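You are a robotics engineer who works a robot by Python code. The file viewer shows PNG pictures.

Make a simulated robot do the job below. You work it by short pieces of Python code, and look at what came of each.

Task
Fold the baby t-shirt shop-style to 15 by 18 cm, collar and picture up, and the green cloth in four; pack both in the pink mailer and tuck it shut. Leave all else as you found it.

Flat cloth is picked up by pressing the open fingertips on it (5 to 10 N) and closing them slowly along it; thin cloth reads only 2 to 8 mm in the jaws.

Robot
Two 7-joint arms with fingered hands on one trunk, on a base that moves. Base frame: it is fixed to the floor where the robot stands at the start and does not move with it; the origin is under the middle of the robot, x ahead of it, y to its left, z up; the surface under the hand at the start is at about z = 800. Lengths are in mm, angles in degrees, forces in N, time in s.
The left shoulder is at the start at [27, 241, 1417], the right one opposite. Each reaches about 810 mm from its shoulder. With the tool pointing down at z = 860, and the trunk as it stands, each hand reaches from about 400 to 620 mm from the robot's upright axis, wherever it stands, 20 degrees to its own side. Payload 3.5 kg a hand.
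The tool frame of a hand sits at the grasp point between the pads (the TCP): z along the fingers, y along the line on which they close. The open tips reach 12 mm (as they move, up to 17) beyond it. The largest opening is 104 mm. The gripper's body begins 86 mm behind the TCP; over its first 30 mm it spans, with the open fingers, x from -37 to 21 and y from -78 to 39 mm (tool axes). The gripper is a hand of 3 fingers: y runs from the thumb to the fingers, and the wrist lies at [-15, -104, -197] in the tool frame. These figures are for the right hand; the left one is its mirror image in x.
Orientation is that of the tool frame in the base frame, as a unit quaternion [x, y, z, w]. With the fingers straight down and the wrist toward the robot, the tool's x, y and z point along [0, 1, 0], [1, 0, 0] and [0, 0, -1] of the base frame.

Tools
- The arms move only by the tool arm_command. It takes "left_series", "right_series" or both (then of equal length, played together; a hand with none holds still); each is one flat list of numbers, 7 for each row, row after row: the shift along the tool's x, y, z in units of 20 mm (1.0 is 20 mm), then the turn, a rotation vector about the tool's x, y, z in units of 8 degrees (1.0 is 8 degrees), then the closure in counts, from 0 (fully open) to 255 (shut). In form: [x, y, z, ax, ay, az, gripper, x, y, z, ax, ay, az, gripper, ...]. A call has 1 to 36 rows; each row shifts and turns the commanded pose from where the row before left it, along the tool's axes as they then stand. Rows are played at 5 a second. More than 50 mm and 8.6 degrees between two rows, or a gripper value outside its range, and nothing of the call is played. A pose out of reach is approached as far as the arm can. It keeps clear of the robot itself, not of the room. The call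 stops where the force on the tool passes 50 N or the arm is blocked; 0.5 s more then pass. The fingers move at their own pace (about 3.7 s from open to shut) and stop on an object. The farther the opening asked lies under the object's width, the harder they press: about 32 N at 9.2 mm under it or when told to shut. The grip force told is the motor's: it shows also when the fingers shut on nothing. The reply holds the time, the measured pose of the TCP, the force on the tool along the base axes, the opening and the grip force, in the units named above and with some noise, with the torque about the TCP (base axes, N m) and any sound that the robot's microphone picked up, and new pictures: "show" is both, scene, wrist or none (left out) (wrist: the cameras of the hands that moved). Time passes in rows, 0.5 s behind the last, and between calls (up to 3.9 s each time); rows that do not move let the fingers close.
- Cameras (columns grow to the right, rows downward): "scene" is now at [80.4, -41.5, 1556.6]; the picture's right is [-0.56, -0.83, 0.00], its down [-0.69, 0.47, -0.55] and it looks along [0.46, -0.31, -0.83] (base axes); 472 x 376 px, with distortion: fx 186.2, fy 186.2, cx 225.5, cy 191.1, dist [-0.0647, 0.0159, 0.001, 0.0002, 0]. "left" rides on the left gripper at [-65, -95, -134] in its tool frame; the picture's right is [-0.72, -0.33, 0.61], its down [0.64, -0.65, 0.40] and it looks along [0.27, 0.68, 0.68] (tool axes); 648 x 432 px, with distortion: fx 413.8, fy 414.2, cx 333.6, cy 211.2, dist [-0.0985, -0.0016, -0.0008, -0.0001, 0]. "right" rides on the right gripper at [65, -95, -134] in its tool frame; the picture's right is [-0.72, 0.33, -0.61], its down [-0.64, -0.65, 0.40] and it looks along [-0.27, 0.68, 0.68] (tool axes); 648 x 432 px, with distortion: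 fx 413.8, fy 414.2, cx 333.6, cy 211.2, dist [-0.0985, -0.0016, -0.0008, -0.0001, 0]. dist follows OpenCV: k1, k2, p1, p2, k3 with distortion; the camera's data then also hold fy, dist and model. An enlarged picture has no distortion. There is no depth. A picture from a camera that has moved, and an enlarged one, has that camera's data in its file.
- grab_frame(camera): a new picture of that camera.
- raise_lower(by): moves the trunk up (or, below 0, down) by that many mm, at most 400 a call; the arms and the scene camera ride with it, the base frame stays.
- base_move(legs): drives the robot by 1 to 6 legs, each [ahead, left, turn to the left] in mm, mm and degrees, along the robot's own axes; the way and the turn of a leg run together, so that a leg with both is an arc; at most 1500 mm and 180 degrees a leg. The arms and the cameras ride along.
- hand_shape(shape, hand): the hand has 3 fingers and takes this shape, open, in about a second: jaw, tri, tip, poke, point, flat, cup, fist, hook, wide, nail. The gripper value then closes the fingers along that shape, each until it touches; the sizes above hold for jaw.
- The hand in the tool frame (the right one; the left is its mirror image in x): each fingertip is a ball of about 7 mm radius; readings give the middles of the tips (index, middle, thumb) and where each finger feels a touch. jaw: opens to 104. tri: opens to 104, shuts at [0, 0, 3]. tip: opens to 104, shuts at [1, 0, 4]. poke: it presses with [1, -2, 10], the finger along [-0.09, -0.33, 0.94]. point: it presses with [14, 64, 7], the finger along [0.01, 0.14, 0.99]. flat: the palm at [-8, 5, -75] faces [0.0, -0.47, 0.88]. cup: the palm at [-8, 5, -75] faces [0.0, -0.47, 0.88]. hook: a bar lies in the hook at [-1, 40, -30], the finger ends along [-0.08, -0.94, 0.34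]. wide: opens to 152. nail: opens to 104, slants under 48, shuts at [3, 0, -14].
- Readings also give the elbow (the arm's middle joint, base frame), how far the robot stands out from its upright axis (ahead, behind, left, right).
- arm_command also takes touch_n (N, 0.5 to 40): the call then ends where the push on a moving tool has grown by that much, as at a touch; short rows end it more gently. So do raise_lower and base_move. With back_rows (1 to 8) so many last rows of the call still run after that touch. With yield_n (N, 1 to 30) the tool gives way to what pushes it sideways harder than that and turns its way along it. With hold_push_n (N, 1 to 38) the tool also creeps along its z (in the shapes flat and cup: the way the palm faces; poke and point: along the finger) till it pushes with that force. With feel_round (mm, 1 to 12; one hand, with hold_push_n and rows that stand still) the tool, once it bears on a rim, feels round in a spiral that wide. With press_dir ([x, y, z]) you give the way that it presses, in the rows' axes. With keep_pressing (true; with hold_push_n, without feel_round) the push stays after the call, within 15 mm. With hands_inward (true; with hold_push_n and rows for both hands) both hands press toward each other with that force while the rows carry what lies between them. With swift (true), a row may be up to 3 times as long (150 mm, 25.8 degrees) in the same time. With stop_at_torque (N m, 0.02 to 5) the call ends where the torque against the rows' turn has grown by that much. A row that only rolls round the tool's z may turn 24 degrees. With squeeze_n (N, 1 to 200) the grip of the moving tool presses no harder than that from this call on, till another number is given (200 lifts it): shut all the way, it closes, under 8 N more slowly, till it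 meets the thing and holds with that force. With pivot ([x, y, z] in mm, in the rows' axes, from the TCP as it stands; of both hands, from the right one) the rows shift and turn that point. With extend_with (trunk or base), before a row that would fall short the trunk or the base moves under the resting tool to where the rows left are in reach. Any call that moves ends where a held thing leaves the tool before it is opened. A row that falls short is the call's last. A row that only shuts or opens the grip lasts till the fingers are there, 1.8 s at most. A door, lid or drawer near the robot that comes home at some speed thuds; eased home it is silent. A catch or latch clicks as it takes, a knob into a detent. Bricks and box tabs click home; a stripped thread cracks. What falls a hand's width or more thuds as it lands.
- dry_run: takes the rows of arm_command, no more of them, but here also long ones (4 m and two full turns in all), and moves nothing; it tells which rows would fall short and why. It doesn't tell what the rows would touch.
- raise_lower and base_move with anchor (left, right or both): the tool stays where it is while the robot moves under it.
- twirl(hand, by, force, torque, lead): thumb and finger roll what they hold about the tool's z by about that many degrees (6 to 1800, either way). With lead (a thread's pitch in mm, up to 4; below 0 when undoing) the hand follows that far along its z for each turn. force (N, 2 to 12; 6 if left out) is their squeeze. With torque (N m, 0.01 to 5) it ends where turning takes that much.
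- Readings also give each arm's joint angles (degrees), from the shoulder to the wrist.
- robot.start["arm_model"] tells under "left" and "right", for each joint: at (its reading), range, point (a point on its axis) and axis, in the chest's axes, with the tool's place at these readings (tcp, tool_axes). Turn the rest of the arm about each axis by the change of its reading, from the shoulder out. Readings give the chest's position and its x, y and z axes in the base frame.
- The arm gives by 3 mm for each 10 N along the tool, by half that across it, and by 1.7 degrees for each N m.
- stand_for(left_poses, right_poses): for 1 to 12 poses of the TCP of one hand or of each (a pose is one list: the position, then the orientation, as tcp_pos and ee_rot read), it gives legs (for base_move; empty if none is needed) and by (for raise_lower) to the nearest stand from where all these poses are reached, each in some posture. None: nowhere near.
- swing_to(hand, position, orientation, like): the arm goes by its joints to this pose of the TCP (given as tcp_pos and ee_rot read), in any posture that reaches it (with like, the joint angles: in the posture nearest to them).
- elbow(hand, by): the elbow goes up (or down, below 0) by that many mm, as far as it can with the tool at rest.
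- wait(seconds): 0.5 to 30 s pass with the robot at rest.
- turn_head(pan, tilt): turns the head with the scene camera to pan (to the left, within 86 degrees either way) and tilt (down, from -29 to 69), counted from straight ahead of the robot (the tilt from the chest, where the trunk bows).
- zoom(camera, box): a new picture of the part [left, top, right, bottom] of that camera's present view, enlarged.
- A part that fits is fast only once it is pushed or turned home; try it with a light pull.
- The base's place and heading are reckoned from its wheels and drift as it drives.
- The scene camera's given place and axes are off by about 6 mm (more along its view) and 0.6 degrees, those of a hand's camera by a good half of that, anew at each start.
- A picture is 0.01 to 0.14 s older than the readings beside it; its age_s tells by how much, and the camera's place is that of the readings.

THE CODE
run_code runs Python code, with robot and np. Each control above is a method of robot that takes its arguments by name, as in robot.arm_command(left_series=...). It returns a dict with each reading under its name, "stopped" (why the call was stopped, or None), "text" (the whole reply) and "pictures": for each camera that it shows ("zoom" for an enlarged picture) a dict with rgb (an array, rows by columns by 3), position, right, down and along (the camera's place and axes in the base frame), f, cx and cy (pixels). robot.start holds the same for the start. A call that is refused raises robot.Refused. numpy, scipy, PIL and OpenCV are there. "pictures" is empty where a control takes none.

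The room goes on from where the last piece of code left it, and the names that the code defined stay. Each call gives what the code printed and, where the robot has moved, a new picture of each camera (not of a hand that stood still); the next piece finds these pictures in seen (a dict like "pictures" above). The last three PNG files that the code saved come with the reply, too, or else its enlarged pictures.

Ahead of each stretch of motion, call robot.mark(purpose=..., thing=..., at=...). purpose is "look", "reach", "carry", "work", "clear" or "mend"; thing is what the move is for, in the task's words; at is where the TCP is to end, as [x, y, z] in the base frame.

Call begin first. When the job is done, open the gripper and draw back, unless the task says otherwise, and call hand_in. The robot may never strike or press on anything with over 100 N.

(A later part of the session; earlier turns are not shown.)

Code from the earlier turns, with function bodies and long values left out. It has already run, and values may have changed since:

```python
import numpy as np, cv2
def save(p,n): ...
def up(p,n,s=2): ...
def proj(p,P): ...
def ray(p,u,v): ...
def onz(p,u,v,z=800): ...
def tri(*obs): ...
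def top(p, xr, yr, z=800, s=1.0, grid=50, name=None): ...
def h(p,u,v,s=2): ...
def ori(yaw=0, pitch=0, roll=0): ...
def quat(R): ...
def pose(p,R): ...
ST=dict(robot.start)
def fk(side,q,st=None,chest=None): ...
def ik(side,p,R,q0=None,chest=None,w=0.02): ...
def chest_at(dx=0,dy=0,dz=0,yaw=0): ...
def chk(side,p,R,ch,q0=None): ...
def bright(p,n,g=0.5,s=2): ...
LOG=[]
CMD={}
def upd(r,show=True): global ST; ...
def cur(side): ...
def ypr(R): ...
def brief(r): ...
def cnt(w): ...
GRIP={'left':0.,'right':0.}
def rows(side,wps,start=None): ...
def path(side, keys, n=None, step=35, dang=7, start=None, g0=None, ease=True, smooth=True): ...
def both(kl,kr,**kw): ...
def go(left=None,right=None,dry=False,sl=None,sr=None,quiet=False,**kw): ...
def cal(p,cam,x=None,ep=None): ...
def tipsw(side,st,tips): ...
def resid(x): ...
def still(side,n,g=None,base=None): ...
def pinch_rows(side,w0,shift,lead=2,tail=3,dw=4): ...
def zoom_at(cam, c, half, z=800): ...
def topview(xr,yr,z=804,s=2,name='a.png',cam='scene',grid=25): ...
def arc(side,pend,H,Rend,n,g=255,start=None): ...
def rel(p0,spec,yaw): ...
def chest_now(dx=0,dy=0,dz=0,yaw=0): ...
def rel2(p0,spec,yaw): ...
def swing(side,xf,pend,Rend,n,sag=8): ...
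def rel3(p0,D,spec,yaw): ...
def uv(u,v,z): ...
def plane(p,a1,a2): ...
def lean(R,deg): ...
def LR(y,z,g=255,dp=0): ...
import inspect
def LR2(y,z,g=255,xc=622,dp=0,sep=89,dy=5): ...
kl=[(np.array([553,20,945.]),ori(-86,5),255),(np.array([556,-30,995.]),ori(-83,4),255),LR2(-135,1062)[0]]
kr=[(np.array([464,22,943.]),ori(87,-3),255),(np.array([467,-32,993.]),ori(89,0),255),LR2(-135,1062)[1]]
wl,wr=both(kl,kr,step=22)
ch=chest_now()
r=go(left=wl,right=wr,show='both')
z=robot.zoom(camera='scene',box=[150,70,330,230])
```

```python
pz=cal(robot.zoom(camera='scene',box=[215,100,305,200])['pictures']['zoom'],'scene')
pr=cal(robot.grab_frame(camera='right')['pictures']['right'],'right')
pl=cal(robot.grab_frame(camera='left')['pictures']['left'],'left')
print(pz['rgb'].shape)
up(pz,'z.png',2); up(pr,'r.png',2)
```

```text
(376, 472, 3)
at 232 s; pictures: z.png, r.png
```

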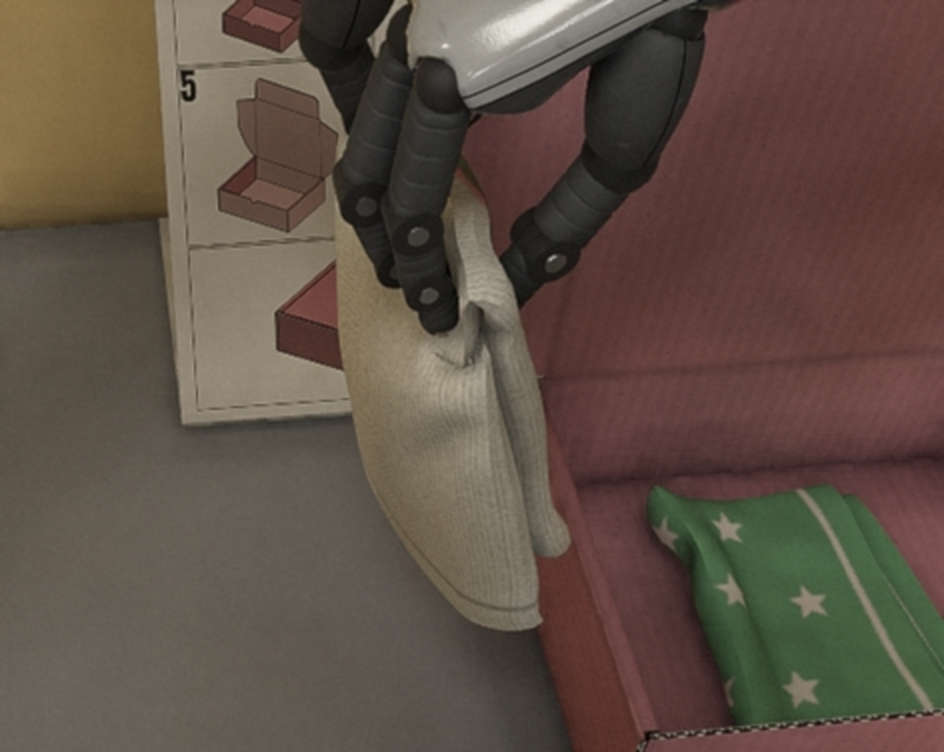

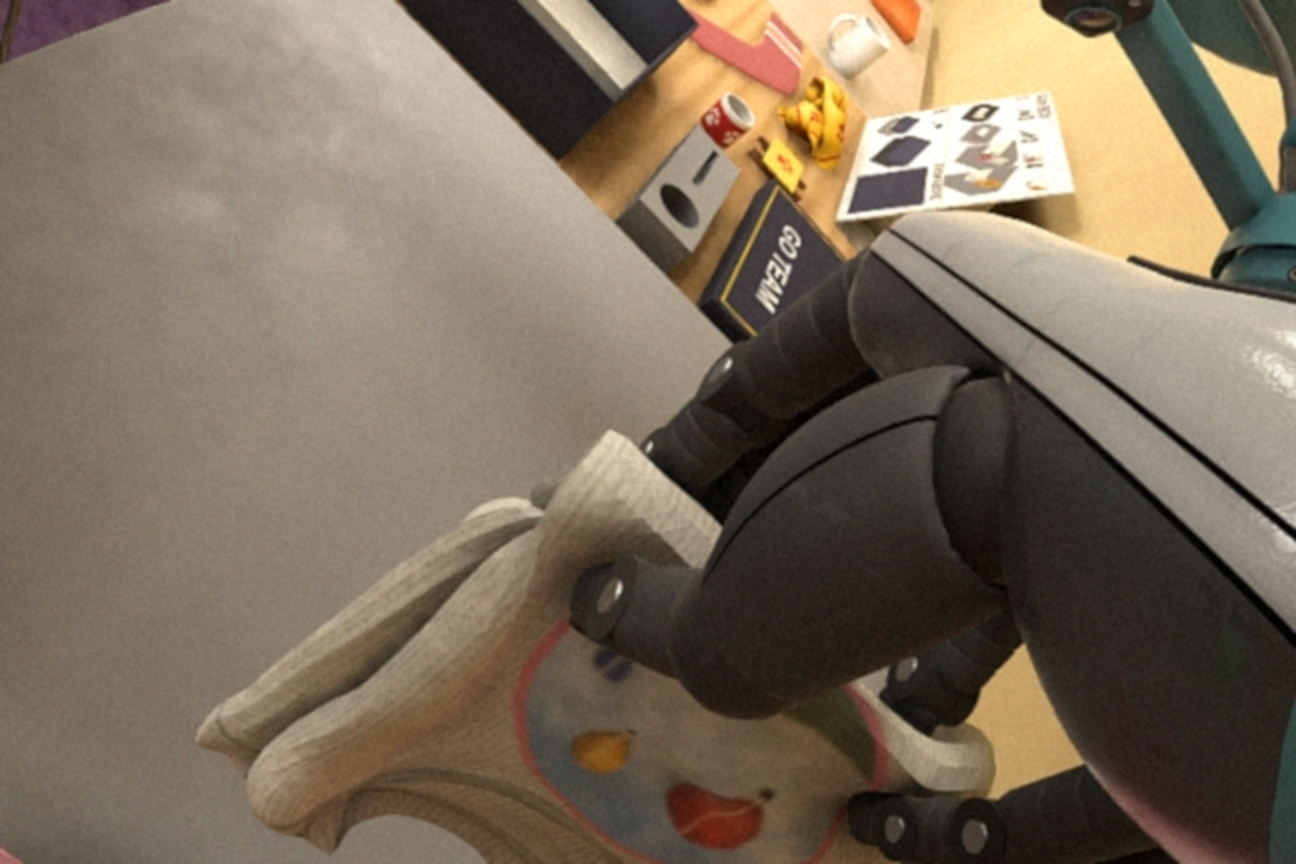

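```python
print('hem corner',tri(h(pz,540,622),h(pr,197,738)))
print('hem corner b',tri(h(pz,520,630),h(pr,197,738)))
print('shoulder',tri(h(pz,555,548),h(pr,255,800)))
print('apex near',tri(h(pz,478,303),h(pr,612,432)))
pb=topview((490,760),(-520,-190),z=882,s=3,name='a.png')
up(pl,'l.png',2)
```

```text
hem corner (array([ 542.7, -174.9,  929. ]), array([0.4, 0.4]))
hem corner b (array([ 545. , -170.9,  919.6]), array([1.6, 1.6]))
shoulder (array([ 563.4, -183.4,  946.4]), array([0.7, 0.7]))
apex near (array([ 553.5, -129.9, 1078. ]), array([2.1, 2.1]))
at 232 s; pictures: a.png, l.png
```

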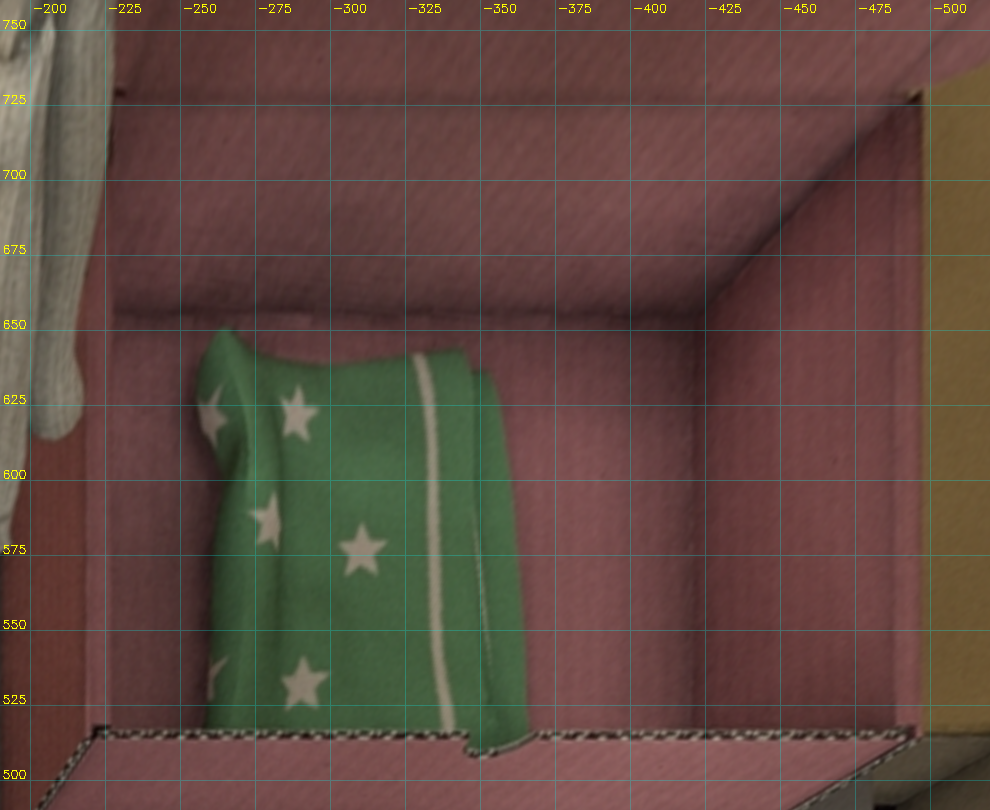

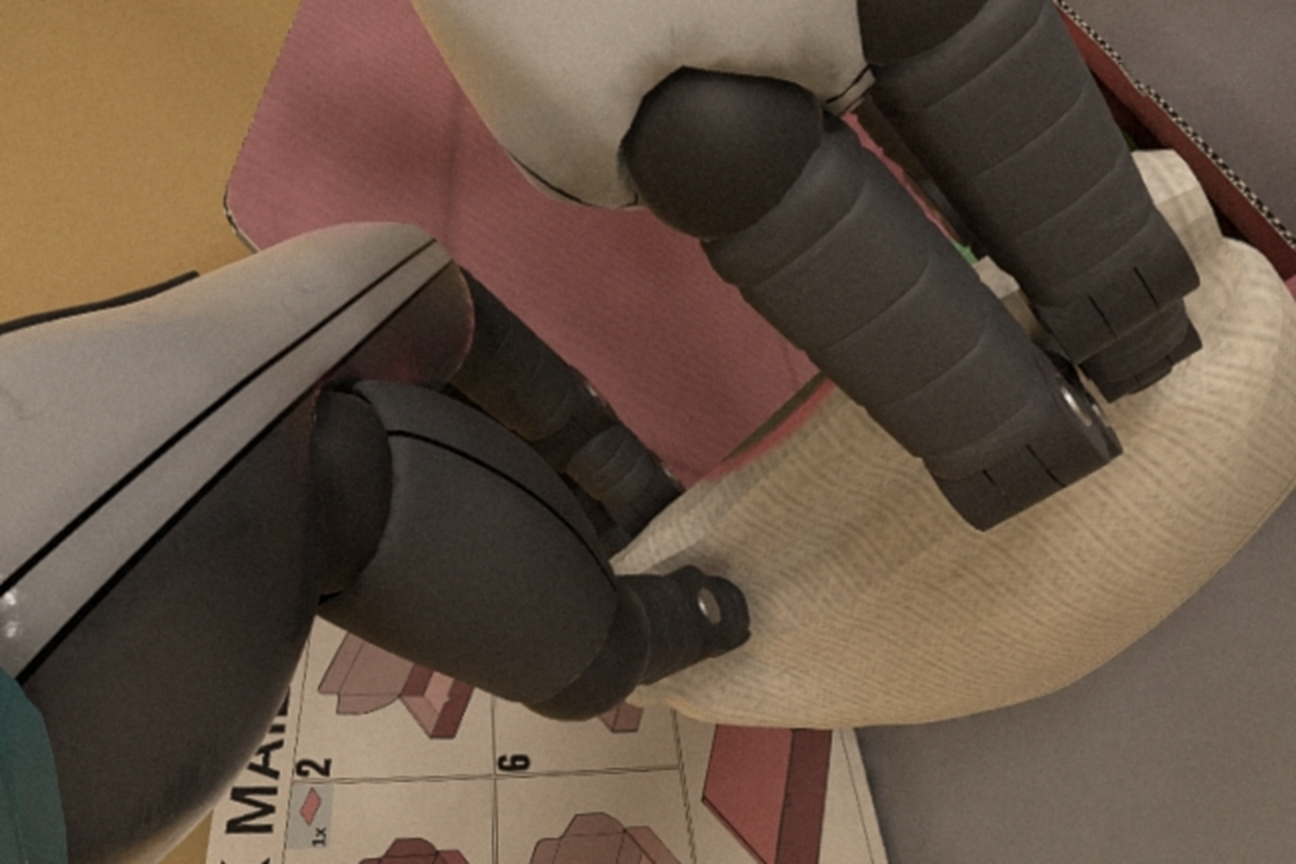

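```python
robot.mark(purpose='carry',thing='baby t-shirt',at=[622,-420,1062])
r=upd(robot.base_move(legs=[[1,-286,0.5]]))
print(ST['robot x, y, heading'],ST['stands out'])
pb=topview((490,760),(-520,-190),z=882,s=3,name='a.png')
pz=cal(robot.zoom(camera='scene',box=[170,80,310,230])['pictures']['zoom'],'scene'); up(pz,'z.png',2)
```

```text
t 234.6 stopped: None
  left [665.1, -406.7, 1060.6] ypr [-76.9, 4.1, 7.2] F [-0.4, -0.4, -0.3] w 5.5 gf 21.4 q [91, -1, -64, 57, 79, -67, -25] elb [451.0, -92.0, 1174.0]
  right [576.4, -412.8, 1061.0] ypr [91.7, 4.1, -1.6] F [0.4, 0.1, 0.1] w 8.8 gf 22.2 q [86, 39, -64, 92, 108, -77, -42] elb [394.0, -710.0, 1162.0]
[81.9, -295.6, -0.6] [610.0, 240.0, 300.0, 490.0]
at 235 s; pictures: scene, right, left, a.png, z.png
```

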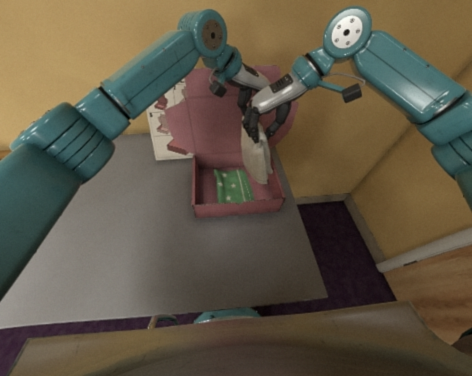

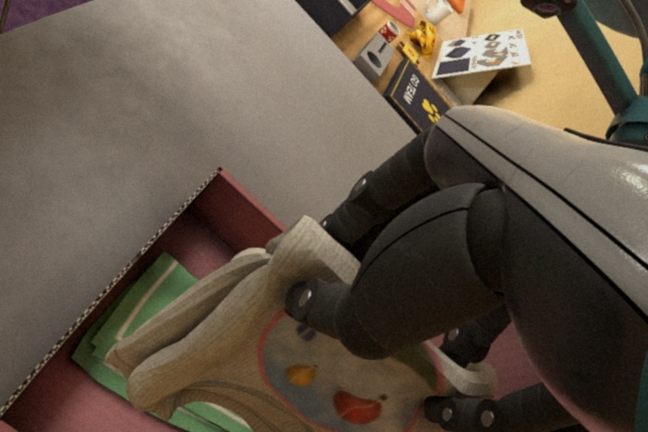

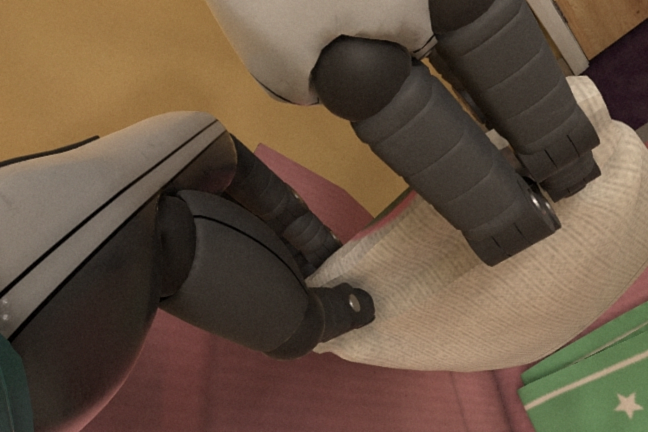

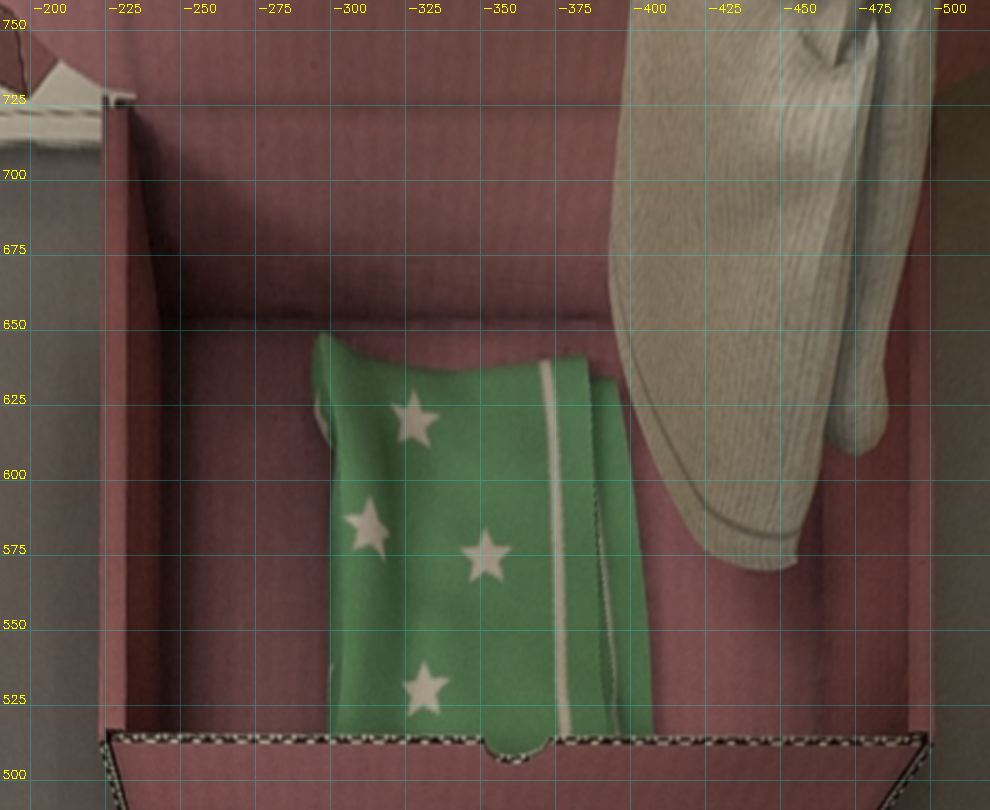

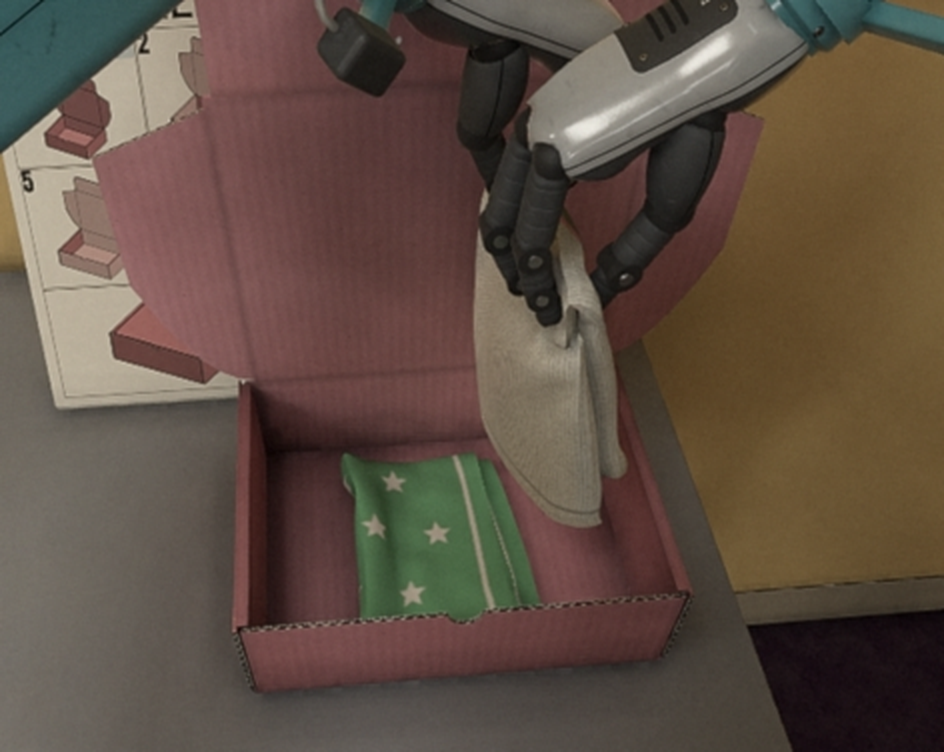

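```python
def onx(p,u,v,x):
    d=ray(p,u,v); o=np.asarray(p['position']); return o+d*(x-o[0])/d[0]
def ony(p,u,v,y):
    d=ray(p,u,v); o=np.asarray(p['position']); return o+d*(y-o[1])/d[1]
P,R=cur('right')
for nm,(u,v) in dict(thumbDIP_out=(643,290),thumbIP_out=(690,232),thumb_mc=(720,170),thumb_base=(725,120),fDIP=(527,303),fPIP=(515,255),fMCP=(532,150)).items():
    X=onx(*h(pz,u,v),P[0]-(5 if nm[0]=='f' else 0)); print(nm,X.round(0),(R.T@(X-P)).round(0))
def LR3(y,z,g=255,dp=0,xc=621): return LR2(y,z,g,xc=xc,dp=dp)
keys=[LR3(-416,1000),LR3(-412,950,dp=1),LR3(-370,917,dp=4),LR3(-330,880,dp=6),LR3(-298,848,dp=6)]
wl,wr=both([k[0] for k in keys],[k[1] for k in keys],step=16)
print(len(wl)); go(left=wl,right=wr,dry=True)
ch=chest_now()
for k in keys:
    for s,kk in zip(('left','right'),k): print(chk(s,kk[0],kk[1],ch,q0=ST[s+'_joint angles']))
print([j['range'] for j in robot.start['arm_model']['right']['joints']] if 'joints' in robot.start['arm_model']['right'] else robot.start['arm_model']['right'])
```

```text
thumbDIP_out [ 576. -448. 1062.] [  1. -35.  -3.]
thumbIP_out [ 576. -463. 1092.] [  1. -48. -35.]
thumb_mc [ 576. -468. 1122.] [ -0. -51. -65.]
thumb_base [ 576. -464. 1145.] [ -1. -45. -87.]
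fDIP [ 571. -390. 1063.] [ 4. 23.  0.]
fPIP [ 571. -381. 1090.] [  3.  34. -27.]
fMCP [ 571. -384. 1140.] [  2.  35. -76.]
21
every row is in reach
left fingertips at the last pose, as now bent (base frame): [[667.0, -305.0, 846.0], [678.0, -303.0, 848.0], [665.0, -287.0, 845.0]]
right fingertips at the last pose, as now bent (base frame): [[572.0, -290.0, 843.0], [587.0, -291.0, 845.0], [576.0, -308.0, 847.0]]
left [ 665.5 -413.5 1000. ] q=[85.0, -2.0, -66.0, 57.0, 77.0, -62.0, -28.0] err=0.0,0.0 elbow=[446.0, -94.0, 1141.0] wrist=[631.0, -299.0, 1188.0]
right [ 576.5 -418.5 1000. ] q=[80.0, 41.0, -66.0, 93.0, 104.0, -72.0, -46.0] err=0.0,0.0 elbow=[382.0, -718.0, 1134.0] wrist=[587.0, -536.0, 1190.0]
left [ 665.5 -409.5  950. ] q=[79.0, -0.0, -67.0, 57.0, 76.0, -57.0, -31.0] err=0.0,0.0 elbow=[440.0, -88.0, 1113.0] wrist=[631.0, -291.0, 1137.0]
right [ 576.5 -414.5  950. ] q=[76.0, 40.0, -68.0, 92.0, 101.0, -68.0, -48.0] err=0.0,0.0 elbow=[379.0, -714.0, 1114.0] wrist=[587.0, -528.0, 1142.0]
left [ 665.5 -367.5  917. ] q=[73.0, 8.0, -66.0, 64.0, 77.0, -53.0, -35.0] err=0.0,0.0 elbow=[431.0, -43.0, 1082.0] wrist=[629.0, -240.0, 1097.0]
right [ 576.5 -372.5  917. ] q=[75.0, 33.0, -73.0, 90.0, 94.0, -65.0, -43.0] err=0.0,0.0 elbow=[396.0, -681.0, 1103.0] wrist=[586.0, -476.0, 1114.0]
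left [ 665.5 -327.5  880. ] q=[67.0, 14.0, -64.0, 66.0, 80.0, -50.0, -43.0] err=0.0,0.0 elbow=[416.0, -11.0, 1057.0] wrist=[629.0, -193.0, 1055.0]
right [ 576.5 -332.5  880. ] q=[74.0, 26.0, -76.0, 85.0, 89.0, -62.0, -41.0] err=0.0,0.0 elbow=[408.0, -646.0, 1088.0] wrist=[586.0, -429.0, 1081.0]
left [ 665.5 -295.5  848. ] q=[63.0, 17.0, -62.0, 66.0, 83.0, -49.0, -50.0] err=0.0,0.0 elbow=[404.0, 5.0, 1042.0] wrist=[629.0, -161.0, 1023.0]
right [ 576.5 -300.5  848. ] q=[72.0, 20.0, -78.0, 79.0, 86.0, -58.0, -41.0] err=0.0,0.0 elbow=[412.0, -616.0, 1074.0] wrist=[586.0, -398.0, 1049.0]
{'at': [-10.1, 33.74, 10.99, 93.79, 40.13, -51.47, -8.93], 'range': [[-66.0, 170.0], [-23.0, 147.0], [-147.0, 147.0], [2.0, 144.0], [-164.0, 164.0], [-115.0, 115.0], [-172.0, 172.0]], 'point': [[20.0, -173.5, 0.0], [20.0, -240.5, 0.0], [6.8, -290.8, -74.1], [4.3, -412.6, -248.9], [90.4, -439.6, -273.7], [278.3, -462.6, -276.3], [312.2, -462.7, -319.6]], 'axis': [[0.0, -1.0, 0.0], [-0.9845, 0.0, 0.1754], [-0.1459, -0.5554, -0.8187], [-0.092, -0.8163, 0.5702], [0.9925, -0.1215, -0.0137], [-0.1222, -0.9881, -0.0935], [0.6166, -0.0018, -0.7873]], 'slides': [False, False, False, False, False, False, False], 'tcp': [386.4, -448.0, -471.6], 'tool_axes': [[0.0, 1.0, -0.0023], [0.9998, 0.0, 0.0186], [0.0186, -0.0023, -0.9998]]}
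at 238 s; pictures: scene
```

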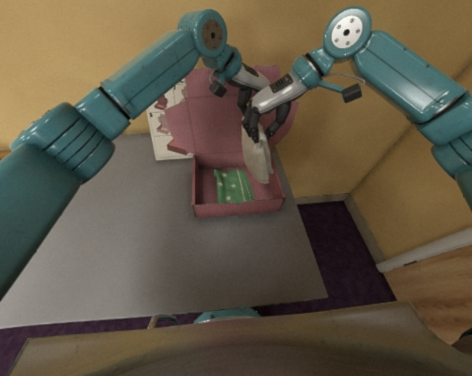

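```python
robot.mark(purpose='carry',thing='baby t-shirt',at=[621,-335,884])
keys=[LR3(-417,1000),LR3(-414,950,dp=1),LR3(-374,919,dp=3),LR3(-336,884,dp=4)]
wl,wr=both([k[0] for k in keys],[k[1] for k in keys],step=16)
r=go(left=wl,right=wr,show='both')
pz=cal(robot.zoom(camera='scene',box=[180,120,300,230])['pictures']['zoom'],'scene'); up(pz,'z.png',2)
pr=cal(r['pictures']['right'],'right'); pl=cal(r['pictures']['left'],'left'); up(pr,'r.png',2); up(pl,'l.png',2)
```

```text
t 242.0 stopped: None
  left [665.4, -334.9, 884.0] ypr [-78.0, 8.7, 6.9] F [-0.6, -0.4, 0.2] w 5.4 gf 21.7 q [70, 13, -68, 66, 81, -50, -40] elb [422.0, -18.0, 1069.0]
  right [576.8, -339.5, 883.6] ypr [91.1, 0.2, -1.9] F [0.2, -0.1, 0.1] w 8.8 gf 22.6 q [72, 28, -74, 85, 90, -62, -44] elb [403.0, -654.0, 1085.0]
  > left joints allow a turn about the tool's z of: [30.0, -80.0]
  > right joints allow a turn about the tool's z of: [150.0, -100.0]
at 242 s; pictures: scene, right, left, z.png, r.png, l.png
```

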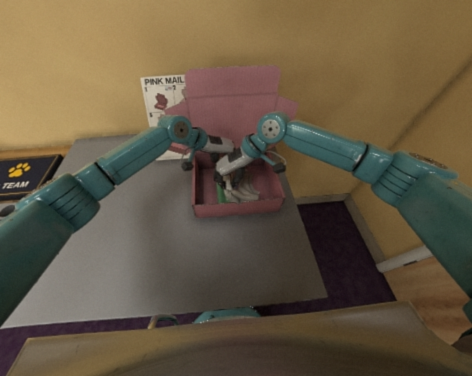

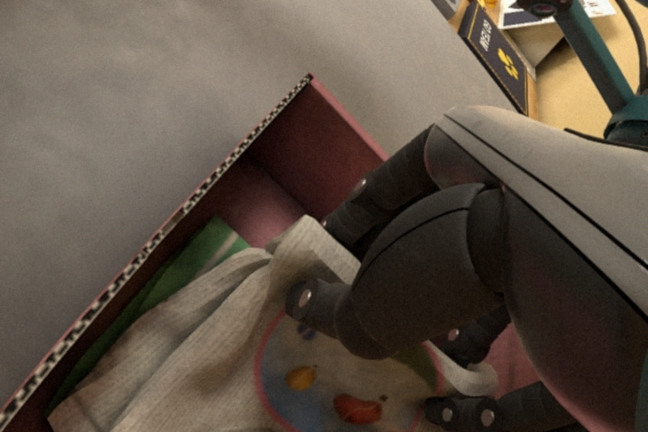

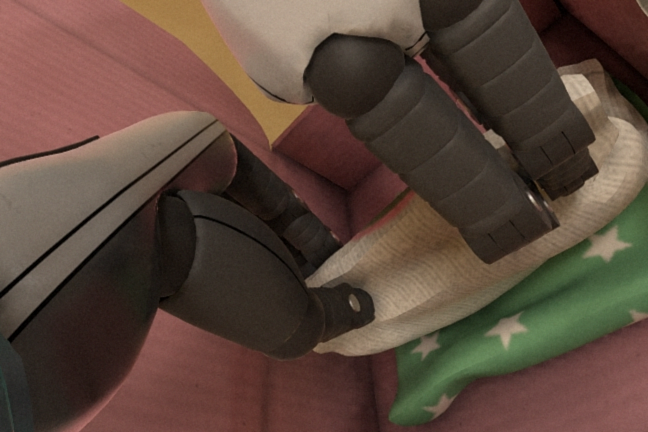

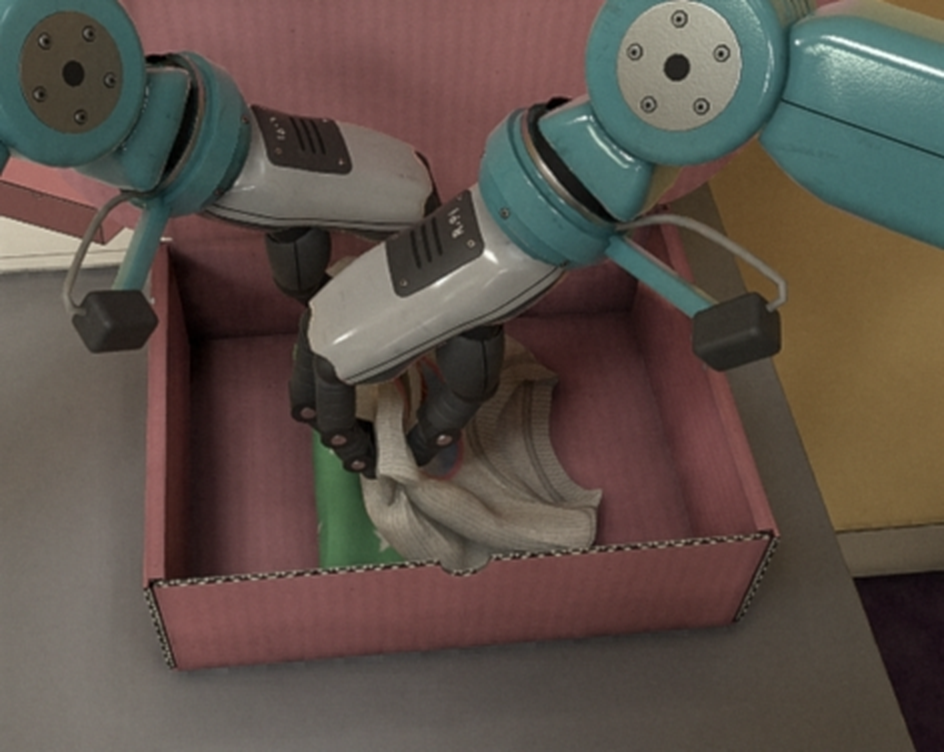

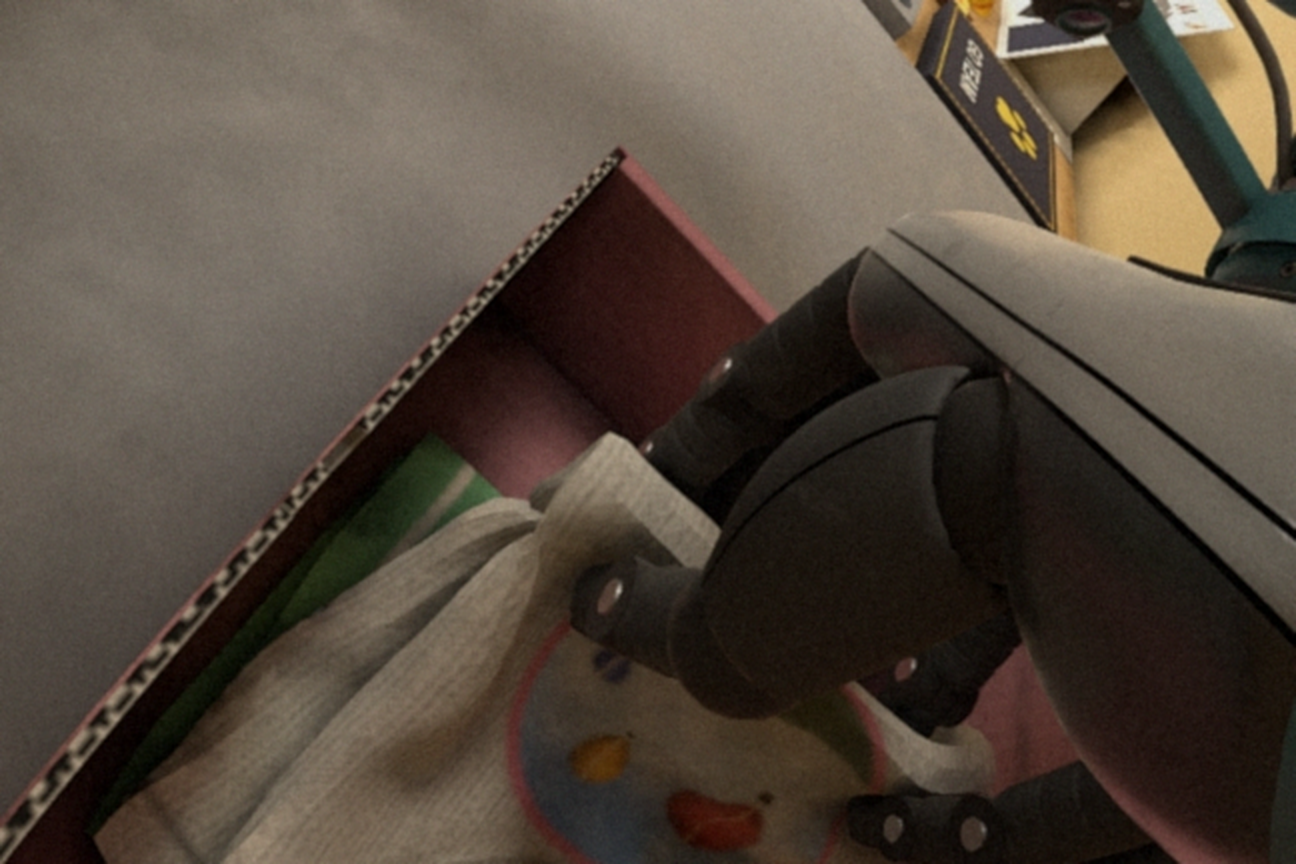

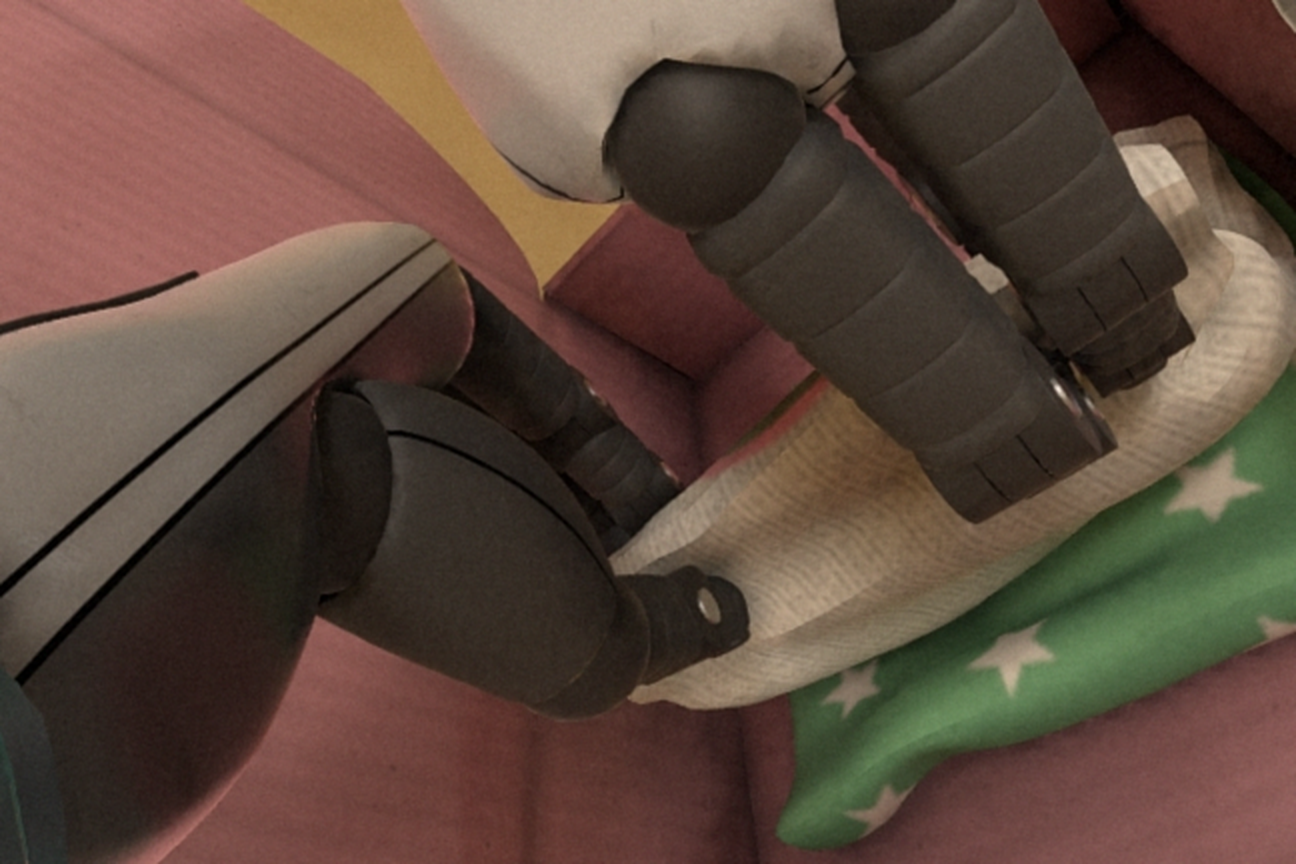

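```python
for z in (810,820,830,840):
    print(z,'collar near',onz(*h(pz,600,490),z).round(0),'collar far',onz(*h(pz,557,380),z).round(0),'shoulder',onz(*h(pz,595,540),z).round(0),'hem(r)',onz(*h(pr,95,828),z).round(0),'hem(l)',onz(*h(pl,1192,118),z).round(0))
print(tri(h(pr,95,828),h(pl,1192,118)))
print('rim corner', onz(*h(pr,620,150),882).round(0), tri(h(pr,620,150),h(pz,146,583)))
print('green corner far', onz(*h(pl,780,840),820).round(0),onz(*h(pl,780,840),830).round(0))
```

```text
810 collar near [ 595. -448.  810.] collar far [ 671. -439.  810.] shoulder [ 564. -439.  810.] hem(r) [ 530. -422.  810.] hem(l) [ 527. -433.  810.]
820 collar near [ 588. -445.  820.] collar far [ 663. -436.  820.] shoulder [ 558. -436.  820.] hem(r) [ 530. -423.  820.] hem(l) [ 529. -423.  820.]
830 collar near [ 581. -442.  830.] collar far [ 654. -433.  830.] shoulder [ 551. -434.  830.] hem(r) [ 529. -423.  830.] hem(l) [ 531. -412.  830.]
840 collar near [ 574. -439.  840.] collar far [ 646. -431.  840.] shoulder [ 545. -431.  840.] hem(r) [ 528. -424.  840.] hem(l) [ 532. -402.  840.]
(array([ 529.1, -422.6,  820.4]), array([0.4, 0.4]))
rim corner [ 518. -228.  882.] (array([ 518. , -222.9,  878.3]), array([0.3, 0.3]))
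green corner far [ 704. -299.  820.] [ 696. -296.  830.]
at 242 s; pictures: none, as the robot has not moved
```

```python
print(robot.start['pictures'].keys())
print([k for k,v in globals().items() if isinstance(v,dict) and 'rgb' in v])
import os; print(sorted(os.listdir('.'))[:80])
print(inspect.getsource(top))
p0=cal(robot.start['pictures']['scene'],'scene')
top(p0,(230,800),(-300,400),z=803,s=1.4,grid=50,name='a.png')
```

```text
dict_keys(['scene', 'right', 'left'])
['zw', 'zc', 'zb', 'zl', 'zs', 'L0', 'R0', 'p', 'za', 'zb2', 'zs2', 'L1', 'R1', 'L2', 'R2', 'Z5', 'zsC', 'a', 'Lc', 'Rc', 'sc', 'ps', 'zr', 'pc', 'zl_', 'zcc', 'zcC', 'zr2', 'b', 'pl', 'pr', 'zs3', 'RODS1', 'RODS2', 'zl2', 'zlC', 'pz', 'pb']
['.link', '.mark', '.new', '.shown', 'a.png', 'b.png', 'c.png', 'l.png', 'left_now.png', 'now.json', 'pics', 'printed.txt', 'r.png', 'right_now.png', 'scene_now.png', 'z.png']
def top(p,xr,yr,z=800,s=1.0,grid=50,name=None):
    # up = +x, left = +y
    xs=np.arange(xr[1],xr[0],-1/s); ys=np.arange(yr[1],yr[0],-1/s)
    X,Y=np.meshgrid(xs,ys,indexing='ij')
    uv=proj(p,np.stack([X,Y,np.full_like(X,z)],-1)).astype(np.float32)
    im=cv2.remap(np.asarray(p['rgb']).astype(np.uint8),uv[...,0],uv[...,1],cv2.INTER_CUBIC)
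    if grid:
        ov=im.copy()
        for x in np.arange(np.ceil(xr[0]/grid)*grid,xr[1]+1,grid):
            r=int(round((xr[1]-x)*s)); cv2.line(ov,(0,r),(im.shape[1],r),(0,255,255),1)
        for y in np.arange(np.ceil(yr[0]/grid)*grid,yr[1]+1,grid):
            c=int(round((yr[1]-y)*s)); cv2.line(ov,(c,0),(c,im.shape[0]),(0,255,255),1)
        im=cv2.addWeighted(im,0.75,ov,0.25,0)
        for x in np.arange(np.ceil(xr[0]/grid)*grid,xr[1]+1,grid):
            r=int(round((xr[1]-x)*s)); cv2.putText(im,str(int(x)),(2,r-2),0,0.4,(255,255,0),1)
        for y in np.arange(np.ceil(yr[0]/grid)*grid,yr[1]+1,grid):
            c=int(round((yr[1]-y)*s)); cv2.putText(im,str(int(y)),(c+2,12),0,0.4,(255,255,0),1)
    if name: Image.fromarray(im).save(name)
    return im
at 242 s; pictures: a.png
```

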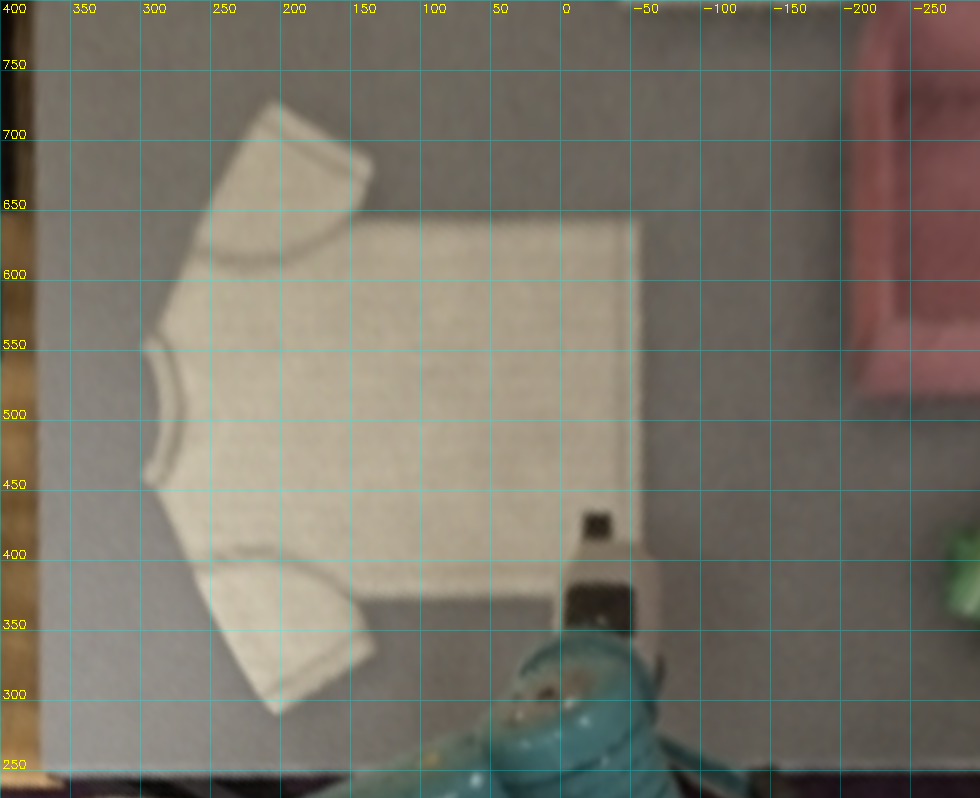

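```python
robot.mark(purpose='carry',thing='baby t-shirt',at=[628,-297,853])
keys=[LR3(-312,870,dp=4,xc=626),LR3(-297,854,dp=3,xc=628)]
wl,wr=both([k[0] for k in keys],[k[1] for k in keys],step=9)
r=go(left=wl,right=wr,show='both')
pz=cal(robot.zoom(camera='scene',box=[180,120,300,230])['pictures']['zoom'],'scene'); up(pz,'z.png',2)
pr=cal(r['pictures']['right'],'right'); pl=cal(r['pictures']['left'],'left'); up(pr,'r.png',2); up(pl,'l.png',2)
```

```text
t 244.1 stopped: None
  left [672.0, -293.8, 854.3] ypr [-77.8, 7.3, 6.8] F [-0.4, -1.2, -0.1] w 5.4 gf 22.4 q [67, 16, -66, 63, 83, -50, -47] elb [414.0, -1.0, 1058.0]
  right [583.8, -299.7, 854.2] ypr [90.9, 0.4, -2.0] F [-0.1, -0.2, 0.7] w 8.8 gf 22.1 q [70, 20, -75, 78, 88, -58, -44] elb [410.0, -616.0, 1070.0]
  > left joints allow a turn about the tool's z of: [30.0, -80.0]
  > right joints allow a turn about the tool's z of: [140.0, -60.0]
at 244 s; pictures: scene, right, left, z.png, r.png, l.png
```

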